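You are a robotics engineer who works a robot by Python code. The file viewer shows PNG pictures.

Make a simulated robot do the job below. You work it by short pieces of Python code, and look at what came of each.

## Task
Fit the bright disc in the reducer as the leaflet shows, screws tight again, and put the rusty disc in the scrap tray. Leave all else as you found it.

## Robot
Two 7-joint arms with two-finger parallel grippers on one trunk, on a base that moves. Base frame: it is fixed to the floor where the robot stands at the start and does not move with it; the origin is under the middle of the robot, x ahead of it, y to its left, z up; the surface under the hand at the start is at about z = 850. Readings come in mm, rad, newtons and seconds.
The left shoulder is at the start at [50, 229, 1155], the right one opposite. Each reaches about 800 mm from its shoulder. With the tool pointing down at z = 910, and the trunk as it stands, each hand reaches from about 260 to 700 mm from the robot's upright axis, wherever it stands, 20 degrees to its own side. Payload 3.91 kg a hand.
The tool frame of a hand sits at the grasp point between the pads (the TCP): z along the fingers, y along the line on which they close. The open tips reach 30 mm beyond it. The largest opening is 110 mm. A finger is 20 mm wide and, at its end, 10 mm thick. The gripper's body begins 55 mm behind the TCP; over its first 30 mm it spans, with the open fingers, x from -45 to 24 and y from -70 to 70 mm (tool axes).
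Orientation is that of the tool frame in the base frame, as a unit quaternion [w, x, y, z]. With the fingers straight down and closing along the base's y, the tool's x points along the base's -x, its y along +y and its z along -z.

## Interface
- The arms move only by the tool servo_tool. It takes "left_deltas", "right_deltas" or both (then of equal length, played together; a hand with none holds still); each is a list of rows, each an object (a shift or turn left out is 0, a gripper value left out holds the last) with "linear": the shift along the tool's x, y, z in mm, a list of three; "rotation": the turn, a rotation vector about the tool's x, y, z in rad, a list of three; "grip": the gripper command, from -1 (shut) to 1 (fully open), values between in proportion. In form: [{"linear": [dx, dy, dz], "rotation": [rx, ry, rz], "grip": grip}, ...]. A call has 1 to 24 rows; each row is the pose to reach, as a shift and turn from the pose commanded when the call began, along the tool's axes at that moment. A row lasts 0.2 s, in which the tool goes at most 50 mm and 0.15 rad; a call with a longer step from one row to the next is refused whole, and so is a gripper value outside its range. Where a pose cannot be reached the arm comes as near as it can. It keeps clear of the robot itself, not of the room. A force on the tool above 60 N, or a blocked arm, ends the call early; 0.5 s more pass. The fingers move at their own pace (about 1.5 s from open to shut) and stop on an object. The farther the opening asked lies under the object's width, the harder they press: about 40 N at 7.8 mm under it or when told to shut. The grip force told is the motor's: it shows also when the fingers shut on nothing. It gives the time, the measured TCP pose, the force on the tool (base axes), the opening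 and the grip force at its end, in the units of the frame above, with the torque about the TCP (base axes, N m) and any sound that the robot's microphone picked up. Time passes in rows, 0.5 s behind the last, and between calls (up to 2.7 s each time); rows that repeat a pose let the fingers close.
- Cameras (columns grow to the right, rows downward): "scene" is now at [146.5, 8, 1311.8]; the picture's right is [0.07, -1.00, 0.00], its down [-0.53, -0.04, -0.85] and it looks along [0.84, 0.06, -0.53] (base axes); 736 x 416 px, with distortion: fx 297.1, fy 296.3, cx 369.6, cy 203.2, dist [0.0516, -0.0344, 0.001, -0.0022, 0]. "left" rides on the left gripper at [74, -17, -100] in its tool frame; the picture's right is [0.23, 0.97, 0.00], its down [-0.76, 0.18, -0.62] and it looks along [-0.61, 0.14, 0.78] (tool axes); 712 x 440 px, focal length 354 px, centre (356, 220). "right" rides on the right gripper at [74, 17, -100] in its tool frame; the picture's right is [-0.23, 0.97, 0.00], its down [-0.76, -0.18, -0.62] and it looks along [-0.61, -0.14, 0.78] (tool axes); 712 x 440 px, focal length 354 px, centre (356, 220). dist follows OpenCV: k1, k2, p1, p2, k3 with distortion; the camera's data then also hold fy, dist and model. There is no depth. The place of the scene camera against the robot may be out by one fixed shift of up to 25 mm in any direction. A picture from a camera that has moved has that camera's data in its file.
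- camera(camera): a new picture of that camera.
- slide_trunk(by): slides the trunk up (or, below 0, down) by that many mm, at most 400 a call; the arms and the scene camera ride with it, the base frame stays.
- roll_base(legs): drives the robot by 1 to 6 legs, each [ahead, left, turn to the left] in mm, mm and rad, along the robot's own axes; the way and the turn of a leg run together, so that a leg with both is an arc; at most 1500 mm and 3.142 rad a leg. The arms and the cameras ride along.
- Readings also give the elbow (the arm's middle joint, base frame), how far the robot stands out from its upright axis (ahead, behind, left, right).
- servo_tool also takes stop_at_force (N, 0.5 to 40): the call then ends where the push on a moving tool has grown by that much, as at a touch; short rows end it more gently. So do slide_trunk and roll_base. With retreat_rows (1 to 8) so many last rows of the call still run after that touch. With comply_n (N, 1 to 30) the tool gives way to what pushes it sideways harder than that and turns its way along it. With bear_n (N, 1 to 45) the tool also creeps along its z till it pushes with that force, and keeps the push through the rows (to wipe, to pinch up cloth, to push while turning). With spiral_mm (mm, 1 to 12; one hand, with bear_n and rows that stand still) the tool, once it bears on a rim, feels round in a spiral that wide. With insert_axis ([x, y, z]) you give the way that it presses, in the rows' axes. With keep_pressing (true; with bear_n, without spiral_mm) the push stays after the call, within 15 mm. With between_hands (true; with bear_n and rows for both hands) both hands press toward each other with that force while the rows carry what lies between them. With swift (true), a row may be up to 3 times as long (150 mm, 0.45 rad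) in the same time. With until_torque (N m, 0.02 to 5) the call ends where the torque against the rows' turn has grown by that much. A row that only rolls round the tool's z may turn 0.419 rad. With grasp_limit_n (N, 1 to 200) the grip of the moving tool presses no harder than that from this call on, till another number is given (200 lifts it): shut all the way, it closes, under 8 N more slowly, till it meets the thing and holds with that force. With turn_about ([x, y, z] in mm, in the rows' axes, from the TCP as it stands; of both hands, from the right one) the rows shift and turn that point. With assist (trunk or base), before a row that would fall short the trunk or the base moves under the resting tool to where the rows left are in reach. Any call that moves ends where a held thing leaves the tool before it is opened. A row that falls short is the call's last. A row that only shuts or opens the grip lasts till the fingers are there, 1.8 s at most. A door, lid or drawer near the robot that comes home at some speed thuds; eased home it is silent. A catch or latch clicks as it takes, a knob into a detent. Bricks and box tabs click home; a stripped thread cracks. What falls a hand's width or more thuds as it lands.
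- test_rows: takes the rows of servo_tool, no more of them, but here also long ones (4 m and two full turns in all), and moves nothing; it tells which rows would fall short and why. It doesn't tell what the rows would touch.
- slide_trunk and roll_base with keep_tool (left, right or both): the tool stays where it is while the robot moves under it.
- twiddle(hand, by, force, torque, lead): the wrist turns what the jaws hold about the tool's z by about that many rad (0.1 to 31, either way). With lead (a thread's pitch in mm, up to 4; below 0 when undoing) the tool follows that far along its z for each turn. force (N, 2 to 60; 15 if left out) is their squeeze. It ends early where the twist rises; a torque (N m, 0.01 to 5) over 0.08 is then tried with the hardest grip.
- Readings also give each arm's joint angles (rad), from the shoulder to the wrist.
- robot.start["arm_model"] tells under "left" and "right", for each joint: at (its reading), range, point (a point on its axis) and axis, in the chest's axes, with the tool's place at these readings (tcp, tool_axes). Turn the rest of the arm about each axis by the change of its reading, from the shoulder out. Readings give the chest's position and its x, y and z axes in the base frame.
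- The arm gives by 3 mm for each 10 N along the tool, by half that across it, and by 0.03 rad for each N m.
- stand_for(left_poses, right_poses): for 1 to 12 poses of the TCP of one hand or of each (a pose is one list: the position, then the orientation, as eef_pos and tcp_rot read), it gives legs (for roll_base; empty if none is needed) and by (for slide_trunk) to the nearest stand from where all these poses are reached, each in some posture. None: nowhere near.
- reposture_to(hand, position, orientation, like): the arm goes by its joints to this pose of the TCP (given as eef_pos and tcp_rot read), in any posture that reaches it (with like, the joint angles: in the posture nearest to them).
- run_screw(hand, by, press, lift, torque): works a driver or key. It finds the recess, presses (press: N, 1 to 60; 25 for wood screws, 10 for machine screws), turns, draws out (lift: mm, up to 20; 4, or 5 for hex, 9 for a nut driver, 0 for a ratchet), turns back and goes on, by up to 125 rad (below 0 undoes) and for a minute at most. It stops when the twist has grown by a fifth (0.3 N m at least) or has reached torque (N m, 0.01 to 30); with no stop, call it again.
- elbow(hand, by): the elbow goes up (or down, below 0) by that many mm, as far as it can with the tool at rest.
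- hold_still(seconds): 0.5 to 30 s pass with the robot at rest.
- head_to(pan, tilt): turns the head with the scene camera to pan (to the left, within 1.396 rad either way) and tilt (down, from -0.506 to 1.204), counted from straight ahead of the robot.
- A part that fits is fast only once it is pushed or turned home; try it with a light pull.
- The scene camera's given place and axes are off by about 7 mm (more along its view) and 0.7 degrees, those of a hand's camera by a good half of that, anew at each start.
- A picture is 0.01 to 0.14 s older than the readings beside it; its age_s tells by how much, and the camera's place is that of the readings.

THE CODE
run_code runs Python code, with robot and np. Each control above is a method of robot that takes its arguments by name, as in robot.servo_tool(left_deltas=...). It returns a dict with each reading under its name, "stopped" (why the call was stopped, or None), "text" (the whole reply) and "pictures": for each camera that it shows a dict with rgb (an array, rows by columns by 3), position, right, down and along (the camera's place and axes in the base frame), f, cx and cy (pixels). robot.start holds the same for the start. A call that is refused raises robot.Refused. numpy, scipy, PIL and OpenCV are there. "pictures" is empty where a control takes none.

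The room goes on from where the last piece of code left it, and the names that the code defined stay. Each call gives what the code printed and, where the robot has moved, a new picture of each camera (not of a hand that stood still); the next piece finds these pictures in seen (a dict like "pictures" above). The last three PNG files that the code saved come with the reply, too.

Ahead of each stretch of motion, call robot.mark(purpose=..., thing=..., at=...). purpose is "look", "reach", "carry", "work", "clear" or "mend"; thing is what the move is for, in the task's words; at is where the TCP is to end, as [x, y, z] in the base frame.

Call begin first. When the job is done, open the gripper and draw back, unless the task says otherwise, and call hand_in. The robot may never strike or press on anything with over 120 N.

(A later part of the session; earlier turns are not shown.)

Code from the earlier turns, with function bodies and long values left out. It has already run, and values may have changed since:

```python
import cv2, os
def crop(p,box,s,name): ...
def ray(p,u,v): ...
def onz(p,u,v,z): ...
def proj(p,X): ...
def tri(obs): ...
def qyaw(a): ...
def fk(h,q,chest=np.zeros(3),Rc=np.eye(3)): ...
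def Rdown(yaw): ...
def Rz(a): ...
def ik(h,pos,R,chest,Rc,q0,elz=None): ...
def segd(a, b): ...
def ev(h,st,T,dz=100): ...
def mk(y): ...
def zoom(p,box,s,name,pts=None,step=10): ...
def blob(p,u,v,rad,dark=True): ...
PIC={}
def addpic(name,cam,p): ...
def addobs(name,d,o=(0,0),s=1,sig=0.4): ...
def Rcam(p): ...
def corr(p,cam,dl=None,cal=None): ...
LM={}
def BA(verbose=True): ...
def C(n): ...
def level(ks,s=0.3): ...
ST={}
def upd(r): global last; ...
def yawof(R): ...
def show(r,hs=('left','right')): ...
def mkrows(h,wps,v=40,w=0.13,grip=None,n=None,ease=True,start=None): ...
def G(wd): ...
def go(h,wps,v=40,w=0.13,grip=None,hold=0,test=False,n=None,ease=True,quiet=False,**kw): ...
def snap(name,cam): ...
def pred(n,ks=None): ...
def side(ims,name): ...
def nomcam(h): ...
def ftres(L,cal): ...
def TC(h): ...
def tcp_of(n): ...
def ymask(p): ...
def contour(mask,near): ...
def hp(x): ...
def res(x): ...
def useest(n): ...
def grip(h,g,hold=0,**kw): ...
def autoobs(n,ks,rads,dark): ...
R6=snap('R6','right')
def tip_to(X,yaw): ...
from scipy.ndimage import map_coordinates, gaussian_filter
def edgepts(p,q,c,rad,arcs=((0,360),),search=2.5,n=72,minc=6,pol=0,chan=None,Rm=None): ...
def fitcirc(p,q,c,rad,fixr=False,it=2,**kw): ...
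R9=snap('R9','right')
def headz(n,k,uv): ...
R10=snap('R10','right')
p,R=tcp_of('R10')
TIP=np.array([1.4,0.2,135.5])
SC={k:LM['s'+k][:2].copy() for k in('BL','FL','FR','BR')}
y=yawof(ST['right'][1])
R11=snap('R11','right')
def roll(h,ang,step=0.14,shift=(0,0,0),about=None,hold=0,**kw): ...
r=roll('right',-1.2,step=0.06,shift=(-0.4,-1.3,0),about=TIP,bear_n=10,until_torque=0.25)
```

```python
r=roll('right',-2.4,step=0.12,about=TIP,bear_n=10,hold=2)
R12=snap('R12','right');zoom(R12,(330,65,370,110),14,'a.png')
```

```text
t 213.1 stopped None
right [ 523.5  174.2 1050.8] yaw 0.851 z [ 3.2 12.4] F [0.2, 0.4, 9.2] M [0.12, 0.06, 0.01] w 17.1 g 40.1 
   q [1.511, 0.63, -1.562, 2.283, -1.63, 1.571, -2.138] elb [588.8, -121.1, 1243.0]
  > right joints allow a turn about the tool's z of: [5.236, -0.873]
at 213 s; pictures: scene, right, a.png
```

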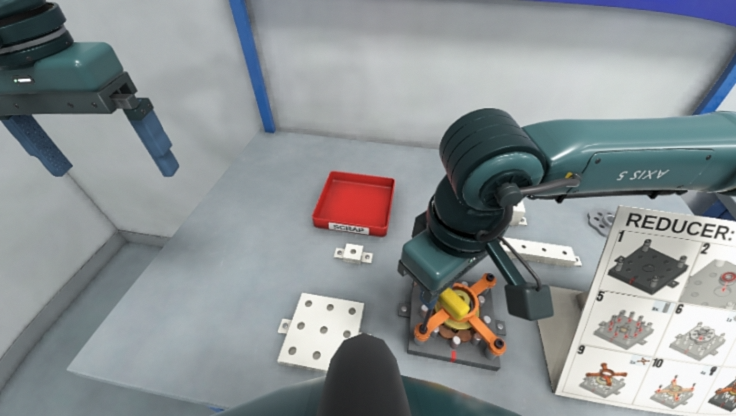

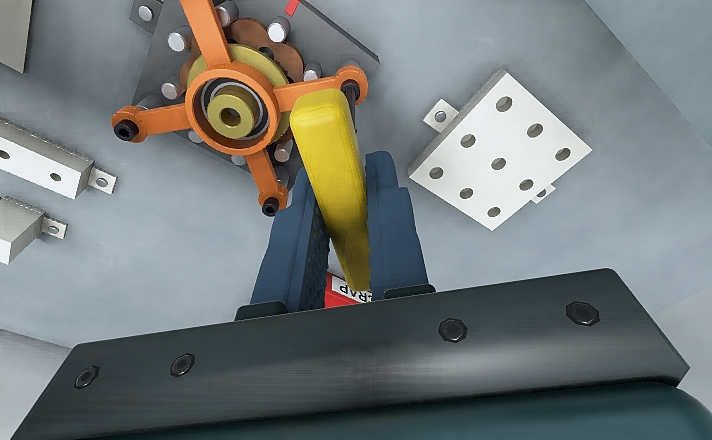

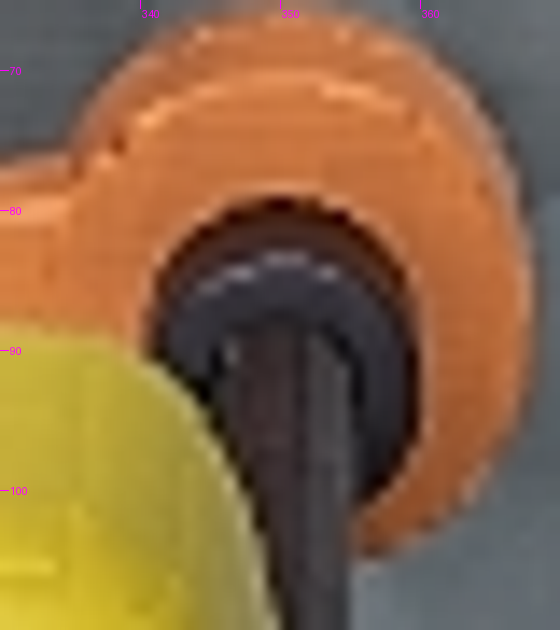

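```python
def addauto(n,verbose=False):
    """re-find bar, block and plate holes near their predicted places"""
    cam,p=PIC[n];q=C(n);d={}
    g=cv2.cvtColor(p['rgb'],cv2.COLOR_RGB2GRAY).astype(float)
    for k,rad in [(k,4.3) for k in('b1','b2','b3','b4')]+[('sm',6)]+[('p%d%d'%(i,j),6.2) for i in(1,2,3) for j in(1,2,3)]:
        if (LM[k]-q['position'])@q['along']<50: continue
        u,v=proj(q,LM[k])[0];rp=rad*p['f']/((LM[k]-q['position'])@q['along'])*1.15+2.5
        if not(rp+3<u<g.shape[1]-rp-3 and rp+3<v<g.shape[0]-rp-3): continue
        try: b=blob(p,u,v,rp)
        except Exception: continue
        if not np.isfinite(b).all() or np.hypot(b[0]-u,b[1]-v)>5: continue
        ring=np.array([map_coordinates(g,[[b[1]-.5+rp*np.sin(a)],[b[0]-.5+rp*np.cos(a)]],order=1)[0] for a in np.linspace(0,6.28,16,endpoint=False)])
        cen=g[int(b[1]),int(b[0])]
        if ring.min()>130 and ring.max()-ring.min()<45 and cen<ring.min()-35: d[k]=b
    addobs(n,d)
    if verbose: print(n,list(d))
addauto('R12',True);addobs('R12',dict(sBR=(124.3,131)),sig=1);BA(False)
o,d=ray(TC('right'),350.3,92.4);print('axis in tool',o+d*(132.5-o[2])/d[2])
p,R=tcp_of('R12');print(p,R.T@(np.r_[SC['FL'],918.6]-p))
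useest('R12');p=ST['right'][0]
robot.mark(purpose='work',thing='front-right screw',at=[*SC['FR'],1057])
wp=[(p+[0,0,16],None),tip_to([*(SC['FR']+[0,20]),938],-1.2),tip_to([*SC['FR'],932],-np.pi/2),tip_to([*SC['FR'],922],-np.pi/2)]
t=go('right',wp,v=18,w=0.135,test=True)
if 'every row' in t:
    r=go('right',wp,v=18,w=0.135)
    R13=snap('R13','right');zoom(R13,(330,65,370,110),16,'a.png')
```

```text
R12 ['b1', 'p11', 'p12', 'p13', 'p21', 'p22', 'p23', 'p31', 'p32', 'p33']
axis in tool [  1.92   0.18 132.5 ]
[ 522.59  174.47 1051.47] [  1.7   -0.3  132.86]
21 every row is in reach
t 217.6 stopped None
right [ 522.9   61.  1056.4] yaw -1.569 z [ -5.6 -11.3] F [0.3, 0.2, 3.0] M [-0.04, -0.01, 0.01] w 17.1 g 40.1 
   q [1.511, 1.087, -1.534, 2.473, -1.593, 1.593, 0.009] elb [507.8, -236.1, 1242.5]
  > right joints allow a turn about the tool's z of: [2.967, -2.967]
at 218 s; pictures: scene, right, a.png
```

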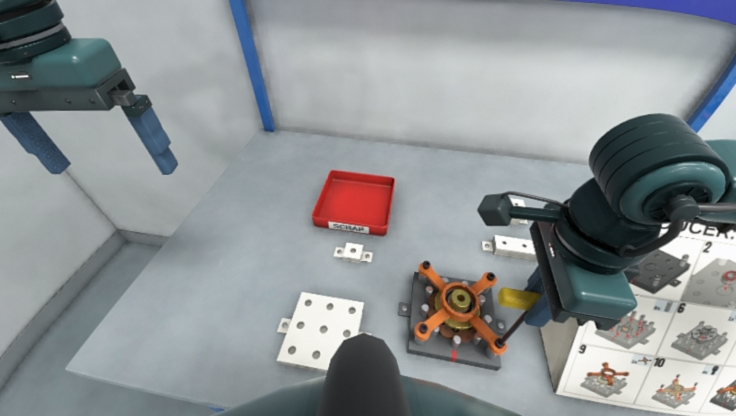

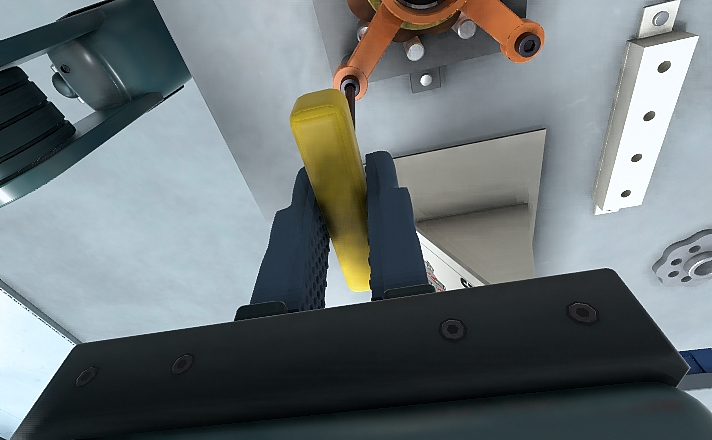

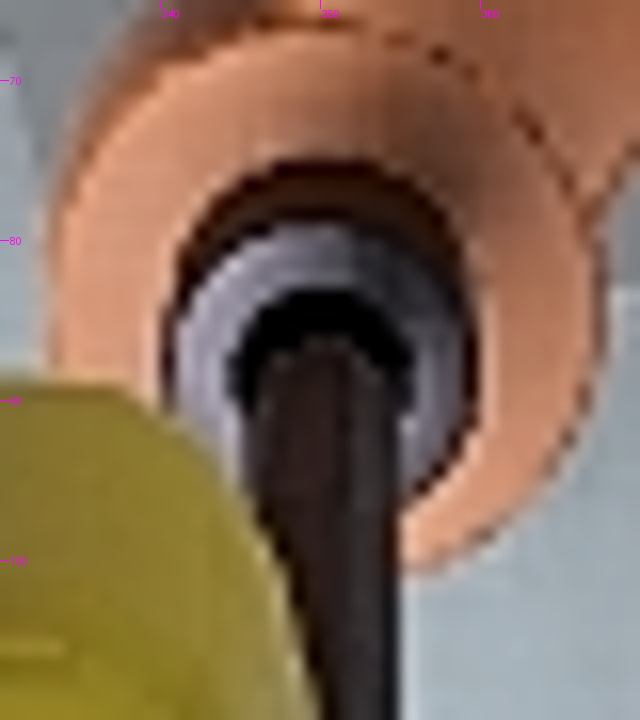

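```python
TIP=np.array([1.9,0.2,138.2])
def intool(h,u,v,z):
    o,d=ray(TC(h),u,v);return o+d*(z-o[2])/d[2]
def centre_on(uv,ztop,above=1.0):
    p,R=ST['right'];X=p+R@intool('right',*uv,p[2]-ztop);print('head at',X,'tip at',p+R@TIP)
    return go('right',[tip_to([X[0],X[1],ztop+above],yawof(R))],n=2,ease=False)
r=centre_on((350.1,87.9),918.3)
R14=snap('R14','right');a=zoom(R14,(330,65,370,110),16,None)
r=roll('right',-1.4,step=0.06,about=TIP,bear_n=8,until_torque=0.25)
R15=snap('R15','right');side([a,zoom(R15,(330,65,370,110),16,None)],'a.png')
```

```text
head at [522.35  62.42 918.28] tip at [522.32  61.34 918.19]
t 218.5 stopped None
right [ 522.8   59.2 1055.7] yaw -1.571 z [1.4 1.4] F [0.4, 0.5, -1.0] M [0.05, 0.0, 0.04] w 17.1 g 39.5 
   q [1.508, 1.101, -1.531, 2.484, -1.602, 1.581, 0.009] elb [505.5, -240.5, 1240.4]
  > right joints allow a turn about the tool's z of: [2.967, -2.967]
t 224.1 stopped None
right [ 526.4   61.1 1051. ] yaw -0.164 z [0.7 8. ] F [0.1, 1.3, 7.5] M [0.03, 0.03, -0.01] w 17.1 g 40.6 
   q [1.466, 1.1, -1.506, 2.471, -1.621, 1.581, -1.408] elb [504.9, -239.5, 1237.3]
  > right joints allow a turn about the tool's z of: [4.363, -1.571]
at 224 s; pictures: scene, right, a.png
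```

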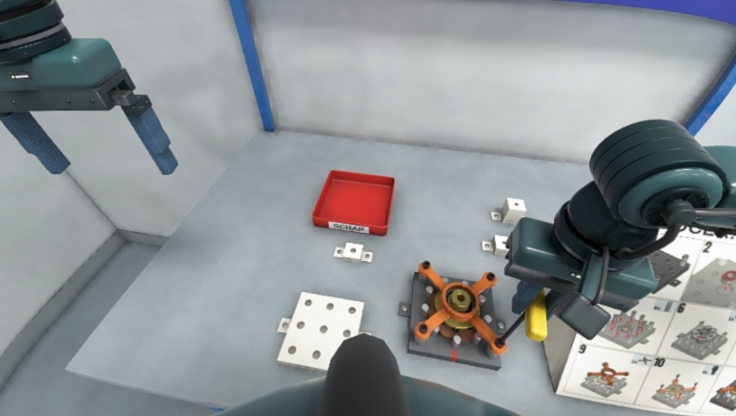

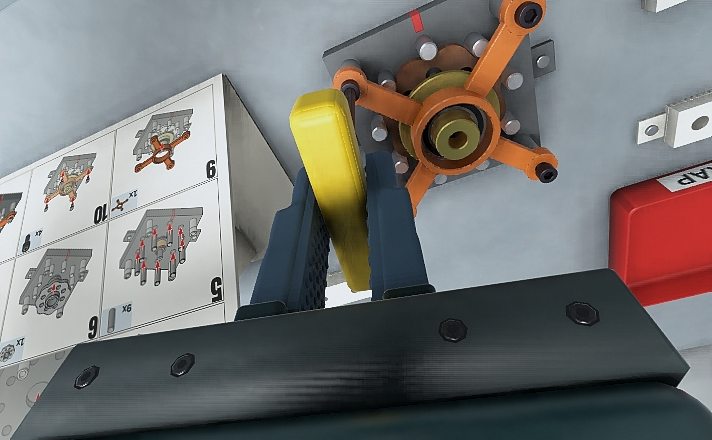

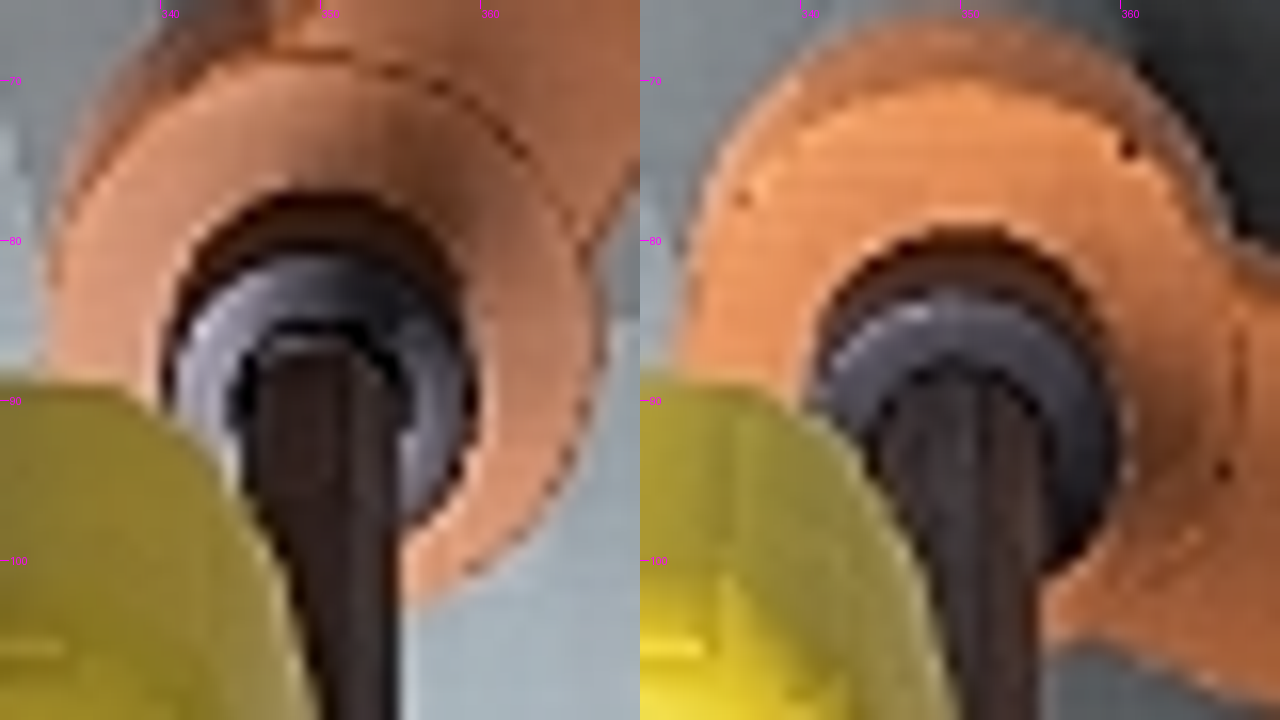

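```python
r=roll('right',-1.0,step=0.08,about=TIP,bear_n=8,until_torque=0.15)
R16=snap('R16','right');S16=snap('S16','scene');side([zoom(R15,(330,65,370,110),16,None),zoom(R16,(330,65,370,110),16,None)],'a.png')
zoom(R15,(0,60,260,380),4.5,'b.png')
```

```text
t 227.1 stopped None
right [ 524.    63.1 1051.4] yaw 0.830 z [-0.4 10.8] F [-0.6, 0.1, 8.6] M [0.02, 0.09, -0.01] w 17.1 g 40.4 
   q [1.449, 1.093, -1.487, 2.471, -1.623, 1.59, -2.396] elb [508.2, -240.3, 1233.2]
  > right joints allow a turn about the tool's z of: [5.411, -0.524]
at 227 s; pictures: scene, right, a.png, b.png
```

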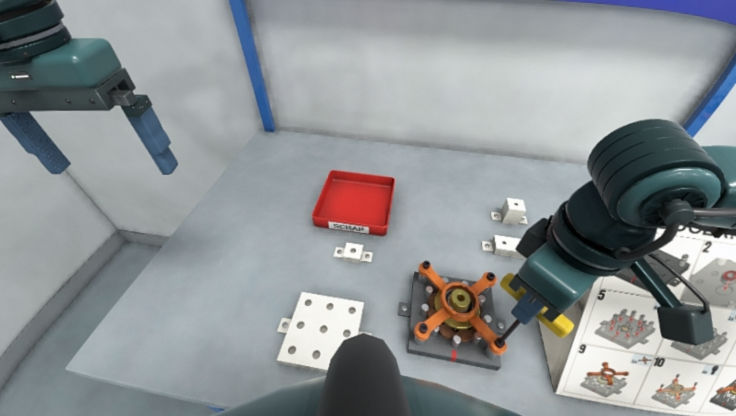

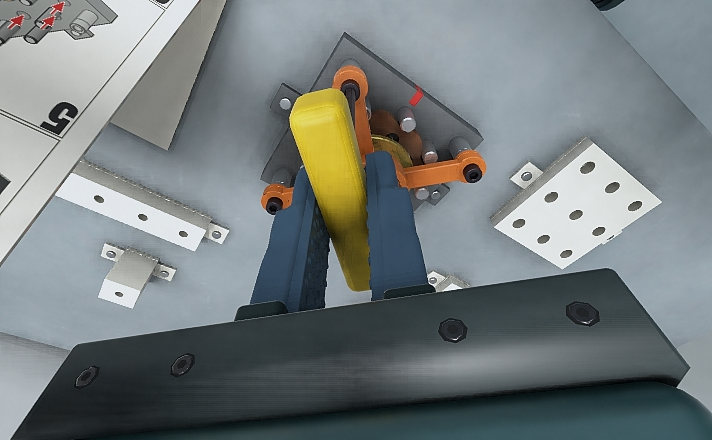

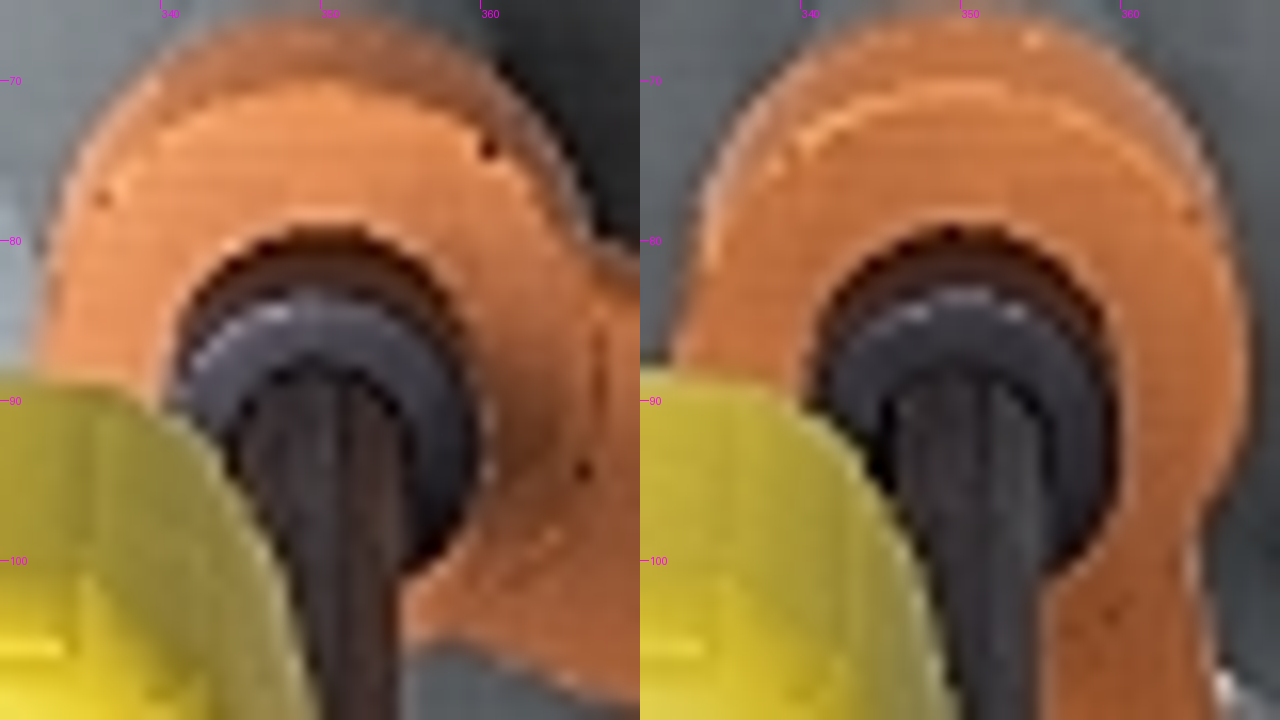

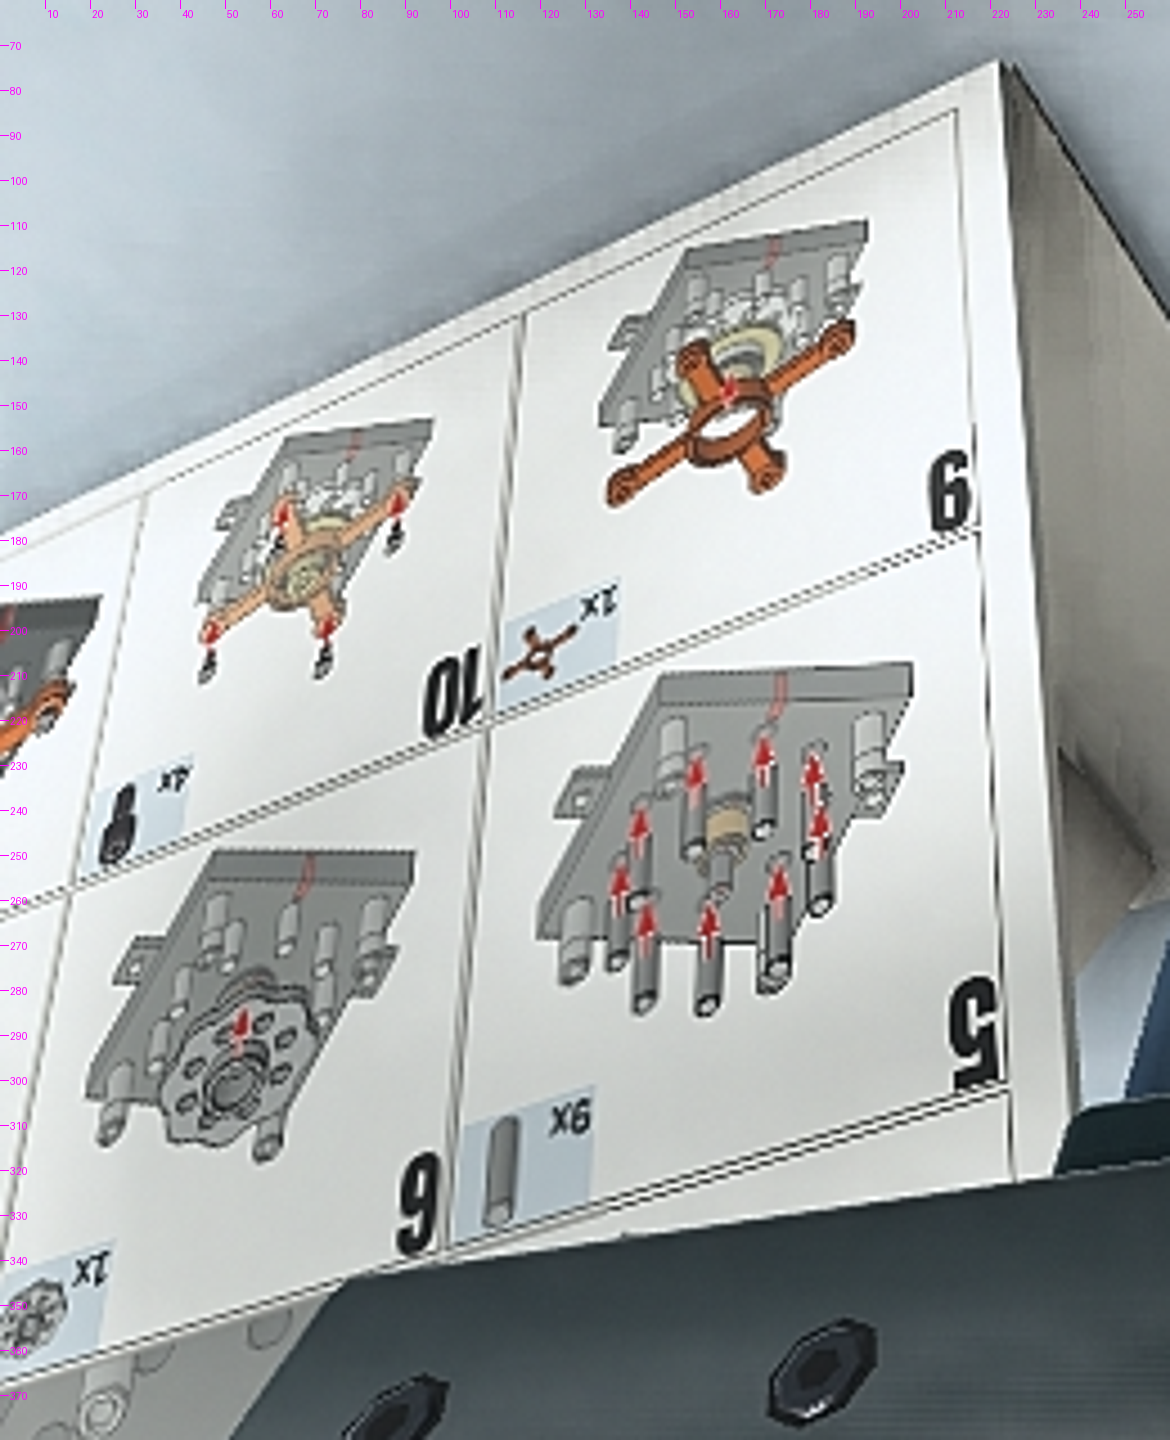

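```python
addauto('R16',True);addauto('R13',True);addobs('R13',dict(sFR=(350.1,87.9)));BA(False);useest('R16');p=ST['right'][0]
robot.mark(purpose='work',thing='back-right screw',at=[*SC['BR'],1058])
wp=[(p+[0,0,16],None),tip_to([555,72,940],-0.8),tip_to([*SC['BR'],932],-2.0),tip_to([*SC['BR'],921],-2.0)]
t=go('right',wp,v=20,w=0.14,test=True)
if 'every row' in t:
    r=go('right',wp,v=20,w=0.14)
    R17=snap('R17','right');zoom(R17,(330,65,370,110),16,'a.png')
```

```text
R16 ['b1', 'b2', 'b3', 'p11', 'p12', 'p13', 'p21', 'p22', 'p23', 'p31', 'p32', 'p33']
R13 ['b1', 'b2', 'b3', 'b4']
24 every row is in reach
t 232.1 stopped None
right [ 634.    63.3 1055.7] yaw -1.998 z [  0.4 -11.7] F [0.0, 0.5, -0.3] M [0.03, 0.0, -0.03] w 17.1 g 40.3 
   q [1.459, 0.991, -1.468, 2.075, -1.623, 1.618, 0.138] elb [527.7, -217.7, 1234.7]
  > right joints allow a turn about the tool's z of: [2.793, -3.142]
at 232 s; pictures: scene, right, a.png
```

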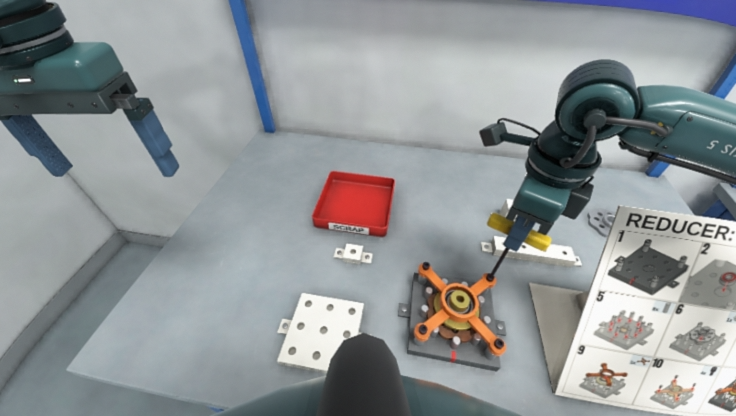

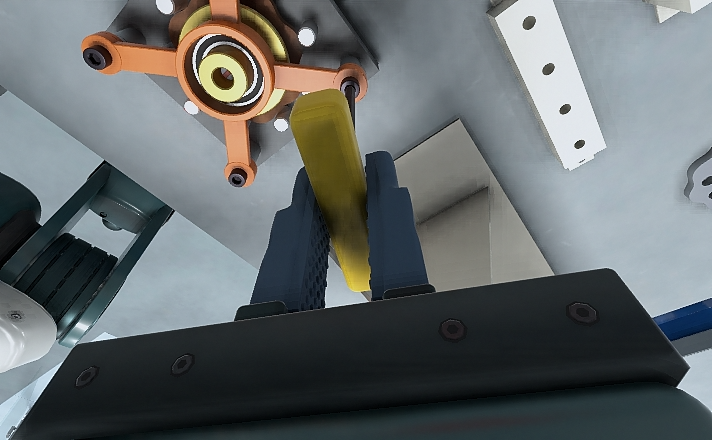

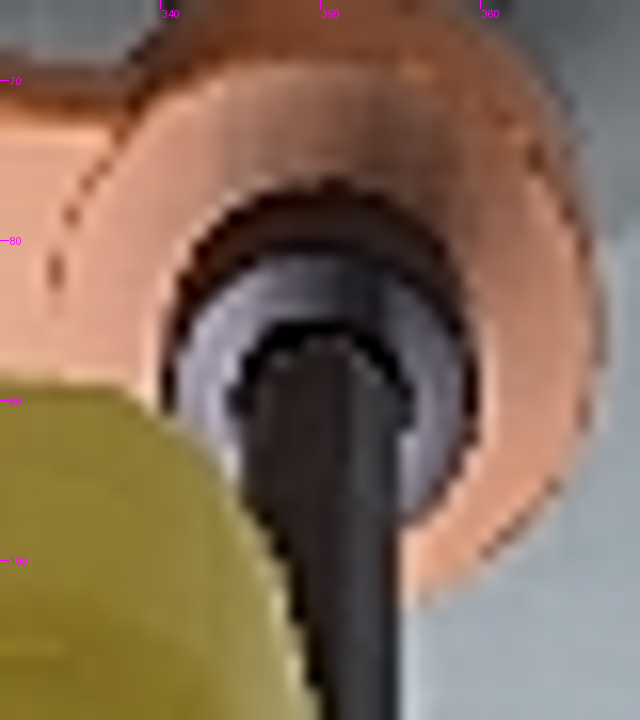

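```python
r=roll('right',-1.3,step=0.055,about=TIP,bear_n=8,until_torque=0.12)
if r['stopped']:
    for i in range(8):
        r=upd(robot.servo_tool(right_deltas=[{'rotation':[0,0,-0.025]}],bear_n=8,turn_about=TIP.tolist()))
        print(i,round(yawof(ST['right'][1]),3),r['right_moment'],r['right_force'],ST['right'][0],r['right_width'])
        if i>2 and abs(r['right_moment'][2])<0.06: break
```

```text
t 235.1 stopped stopped in row 13 (right hand): the torque grew by the amount asked; the commanded pose is now the measured one
right [ 635.8   62.6 1050.4] yaw -1.394 z [ 3.6 -8.2] F [-0.1, -0.2, 0.8] M [-0.02, -0.03, 0.0] w 17.1 g 39.9 
   q [1.442, 0.991, -1.464, 2.073, -1.639, 1.611, -0.471] elb [527.3, -215.9, 1233.4]
  > right joints allow a turn about the tool's z of: [3.491, -2.443]
  > stopped in row 13 (right hand): the torque grew by the amount asked; the commanded pose is now the measured one
0 -1.371 [-0.07, 0.05, -0.03] [0.3, 0.2, 7.3] [ 635.6   62.7 1050.4] 17.1
1 -1.353 [-0.06, 0.07, -0.11] [0.6, 0.1, 6.2] [ 635.6   62.7 1050.4] 17.1
2 -1.327 [-0.05, 0.09, -0.15] [-1.0, 0.2, 7.3] [ 635.8   62.8 1050.4] 17.1
3 -1.307 [-0.04, 0.09, -0.07] [-0.2, -0.9, 5.7] [ 635.8   62.8 1050.4] 17.1
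4 -1.279 [-0.1, 0.09, -0.09] [-0.4, -1.0, 9.4] [ 635.8   62.9 1050.4] 17.1
5 -1.25 [-0.05, 0.11, -0.05] [0.7, 0.0, 6.2] [ 635.9   62.9 1050.4] 17.1
at 238 s; pictures: scene, right
```

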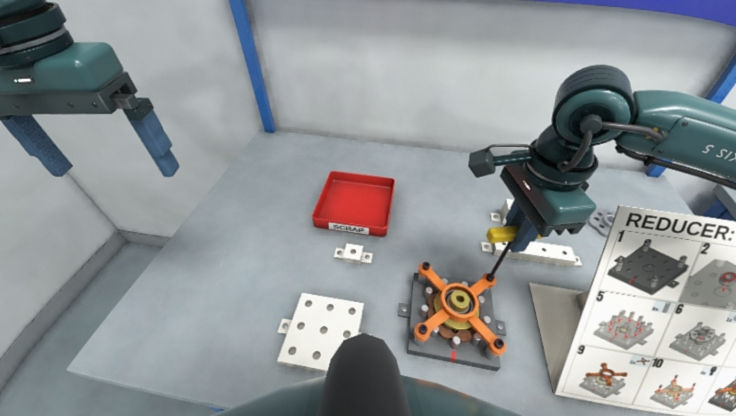

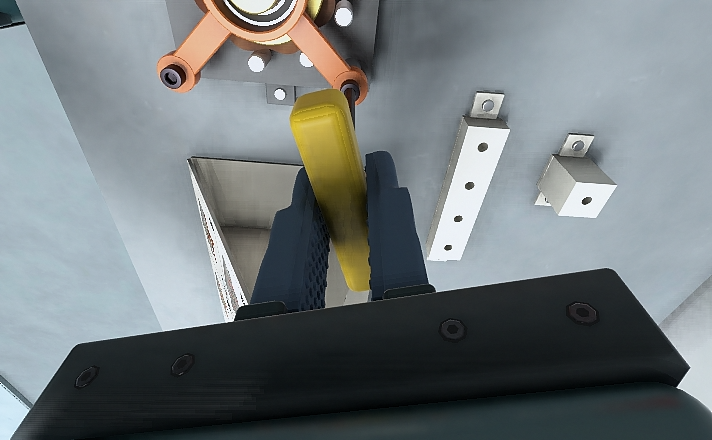

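```python
r=roll('right',-1.3,step=0.14,about=TIP,bear_n=8)
def unload(h):
    # commanded pose lies deeper than the measured one while the tool pushes
    p,R=ST[h];ST[h]=(p-np.array([0,0,0.3*last[h+'_force'][2]]),R)
unload('right');p=ST['right'][0]
robot.mark(purpose='carry',thing='hex key to its block',at=[850,-19,1041])
kh=LM['kh']
wp=[(p+[0,0,22],None),tip_to([740,45,940],-0.9),tip_to([kh[0],kh[1],918],-np.pi/2),tip_to([kh[0],kh[1],903],-np.pi/2)]
t=go('right',wp,v=25,w=0.14,test=True)
if 'every row' in t:
    r=go('right',wp,v=25,w=0.14)
    R18=snap('R18','right');zoom(R18,(310,55,390,125),12,'a.png')
```

```text
t 240.8 stopped None
right [ 636.2   64.8 1050.8] yaw 0.052 z [ 6.  -1.8] F [-0.8, -0.3, 9.8] M [0.08, 0.11, -0.03] w 17.1 g 40.4 
   q [1.431, 0.988, -1.454, 2.068, -1.644, 1.607, -1.92] elb [530.0, -217.3, 1229.7]
  > right joints allow a turn about the tool's z of: [4.887, -1.047]
15 every row is in reach
t 244.2 stopped None
right [ 849.7  -18.9 1039.5] yaw -1.568 z [-2.8 -8.5] F [0.3, 0.1, -0.8] M [0.01, 0.0, 0.01] w 17.1 g 40.4 
   q [1.457, 0.705, -1.433, 1.007, -1.682, 1.583, -1.079] elb [576.4, -142.2, 1228.3]
  > right joints allow a turn about the tool's z of: [4.014, -1.92]
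at 244 s; pictures: scene, right, a.png
```

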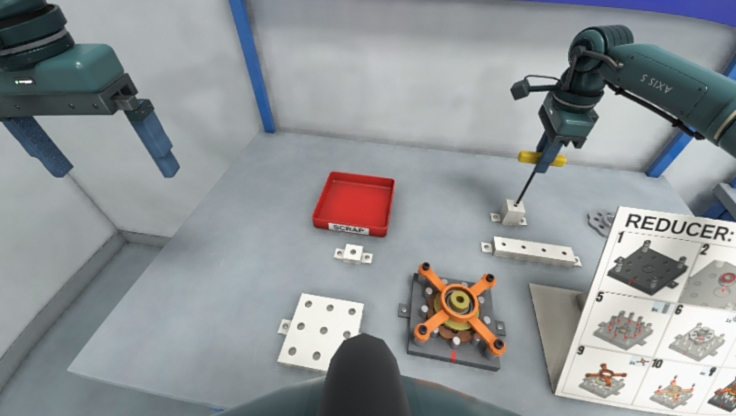

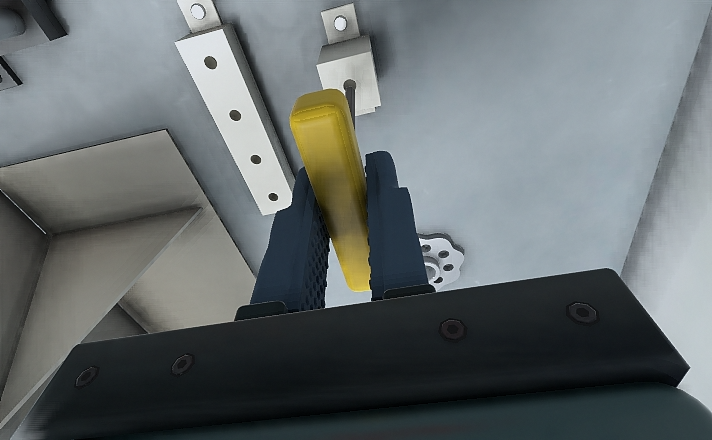

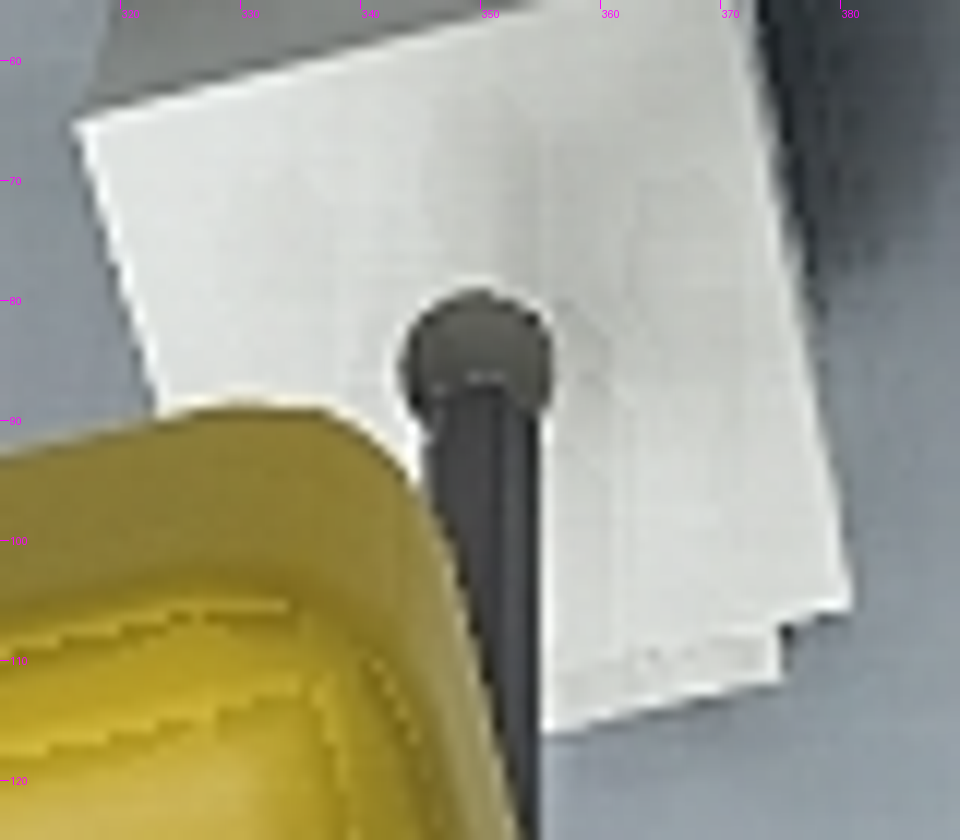

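```python
addauto('R18',True);addobs('R18',dict(kh=(349.7,85.4)),sig=0.3);BA(False);print(LM['kh'])
ST['right']=tcp_of('R18');p,R=ST['right'];X=p+R@intool('right',349.7,85.4,p[2]-LM['kh'][2]);print(X,p+R@TIP)
r=go('right',[tip_to([X[0],X[1],900.5],-np.pi/2)],n=2,ease=False)
p=ST['right'][0]
r=go('right',[(p+[0,0,-53],None)],v=6,ease=False,stop_at_force=4)
```

```text
R18 ['b1', 'b2', 'b3', 'b4']
[850.03 -17.71 897.48]
[850.05 -17.67 897.47] [850.27 -18.88 902.19]
t 244.6 stopped None
right [ 849.8  -17.6 1038.8] yaw -1.568 z [-1.4 -7.1] F [0.4, -0.2, -1.3] M [0.01, 0.02, -0.01] w 17.1 g 40.3 
   q [1.456, 0.705, -1.433, 1.009, -1.684, 1.581, -1.077] elb [580.8, -143.2, 1231.3]
  > right joints allow a turn about the tool's z of: [4.014, -1.92]
t 247.6 stopped stopped in row 9 (right hand): the force on the tool changed by as much as was asked; the commanded pose now lies on the row's line, as far along as the tool got
right [849.8 -17.2 988.4] yaw -1.568 z [-1.4 -7.1] F [-0.3, 0.2, -1.1] M [0.02, 0.04, -0.02] w 17.1 g 40.1 
   q [1.372, 0.682, -1.447, 0.97, -1.702, 1.487, -1.091] elb [576.8, -139.4, 1208.9]
  > right joints allow a turn about the tool's z of: [4.014, -1.92]
  > stopped in row 9 (right hand): the force on the tool changed by as much as was asked; the commanded pose now lies on the row's line, as far along as the tool got
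at 248 s; pictures: scene, right
```

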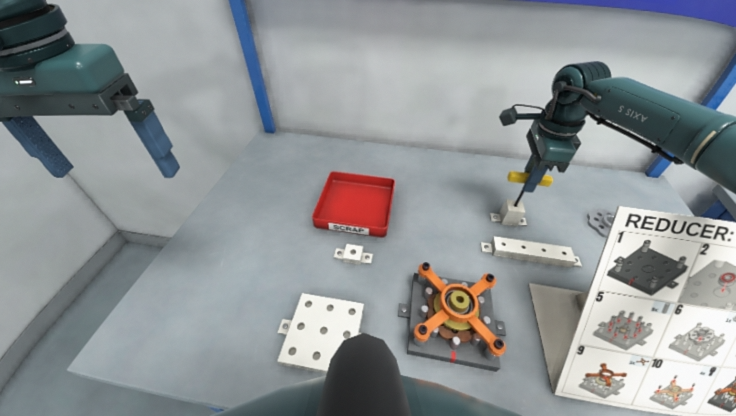

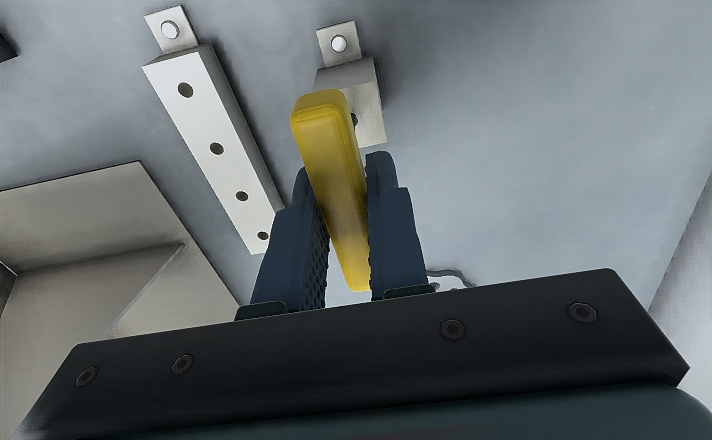

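```python
robot.mark(purpose='clear',thing='hex key',at=[850,-17,1035])
r=grip('right',G(32));p=ST['right'][0]
robot.mark(purpose='reach',thing='back-left screw',at=[*SC['BL'],965])
r=go('right',[(p+[0,0,48],None),([760,60,1040],-1.8),([*(SC['BL']+[10,-8]),995],-2.0),([*SC['BL'],965],-2.0)],v=35,grip=G(26))
R19=snap('R19','right');zoom(R19,(230,20,480,240),5,'a.png',list(pred('R19').values()))
```

```text
t 248.1 stopped None
right [849.5 -19.6 988.8] yaw -1.568 z [-1.4 -7.1] F [0.9, -0.3, 0.1] M [0.01, 0.0, 0.0] w 32.3 g 0.0 
   q [1.37, 0.684, -1.447, 0.97, -1.702, 1.487, -1.093] elb [576.8, -139.4, 1208.9]
  > right joints allow a turn about the tool's z of: [4.014, -1.92]
t 251.2 stopped None
right [634.3 177.4 966.1] yaw -2.008 z [5.7 6. ] F [1.0, -0.1, 0.0] M [-0.03, 0.01, 0.01] w 26.2 g 0.0 
   q [1.244, 0.611, -1.499, 1.857, -1.862, 1.529, 0.305] elb [578.0, -116.6, 1173.0]
  > right joints allow a turn about the tool's z of: [2.967, -3.316]
at 251 s; pictures: scene, right, a.png
```

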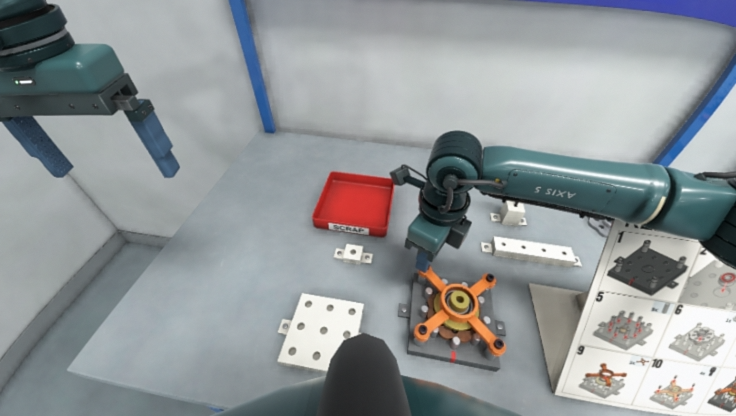

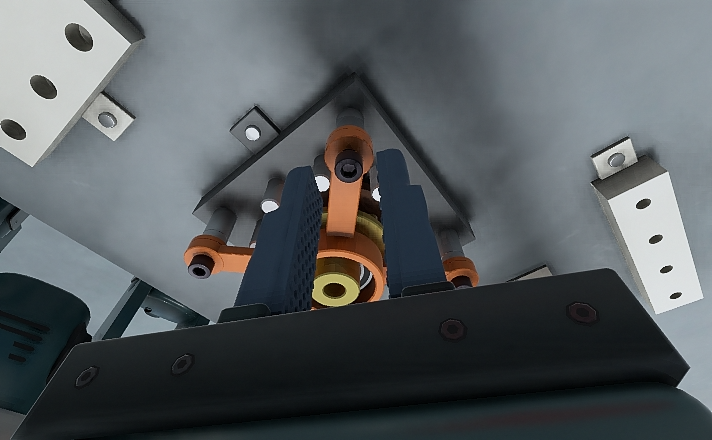

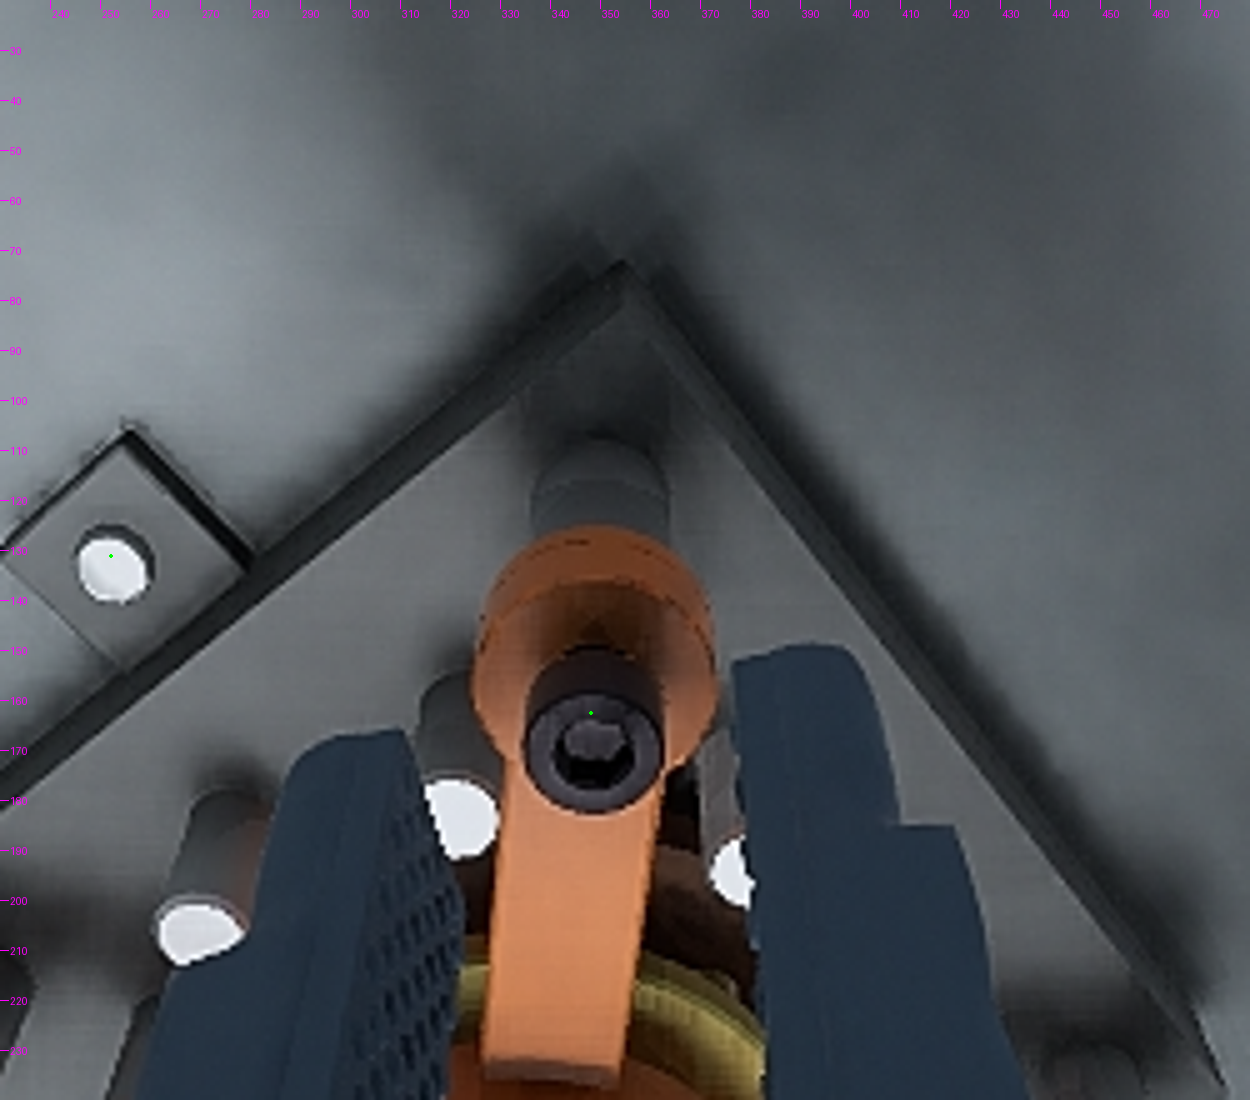

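```python
addauto('R19',True);addobs('R19',dict(tL=(114,570),hub=(527,1355)),(230,20),5,0.6);addobs('R19',dict(hub=(334.5,291)),sig=0.8);BA(False)
print(tcp_of('R19')[0],headz('R19','BL',(349.0,170.6)),SC)
p,R=tcp_of('R19');X=p+R@intool('right',349.0,170.6,p[2]-922.5);print(X)
r=upd(robot.elbow(hand='right',by=90));show(r,('right',))
ST['right']=(p,R)
r=go('right',[([X[0],X[1],943.5],-2.0)],v=12)
robot.mark(purpose='work',thing='back-left screw',at=[X[0],X[1],946])
r=upd(robot.twiddle(hand='right',by=-31,force=15,lead=-1.25));show(r,('right',))
R20=snap('R20','right');zoom(R20,(230,60,480,280),5,'a.png')
```

```text
R19 ['b1', 'b2', 'b3', 'b4']
[635.12 177.7  965.23] (array([633.79, 175.87, 923.71]), np.float64(0.22483917270624315)) {'BL': array([633.96, 175.73]), 'FL': array([522.05, 174.54]), 'FR': array([523.17,  62.22]), 'BR': array([635.11,  63.74])}
[633.33 175.32 922.48]
t 252.5 stopped None
right [635.8 177.2 966.8] yaw -2.003 z [4.  4.9] F [0.6, -0.1, 0.2] M [0.02, 0.02, 0.02] w 26.2 g 0.1 
   q [1.634, 0.559, -1.969, 1.861, -1.63, 1.199, 0.365] elb [597.7, -101.0, 1264.0]
t 253.5 stopped None
right [633.1 172.6 944. ] yaw -1.996 z [-4.9  4. ] F [-0.2, 0.8, 0.0] M [-0.01, -0.03, 0.0] w 26.2 g 0.0 
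   q [1.588, 0.553, -1.988, 1.838, -1.663, 1.171, 0.353] elb [594.1, -102.0, 1252.1]
  > right joints allow a turn about the tool's z of: [2.618, -3.316]
t 274.3 stopped it has come off its thread and is still held
right [633.7 176.6 949.7] yaw 0.969 z [-4.4 -4.6] F [0.6, 0.0, -0.5] M [0.0, 0.02, -0.01] w 12.1 g 14.0 
   q [1.536, 0.565, -1.902, 1.838, -1.693, 1.246, -2.618] elb [594.0, -101.4, 1237.7]
  > fingers rolled: -6.109
  > strokes: 3
  > stopped: it has come off its thread and is still held
at 274 s; pictures: scene, right, a.png
```

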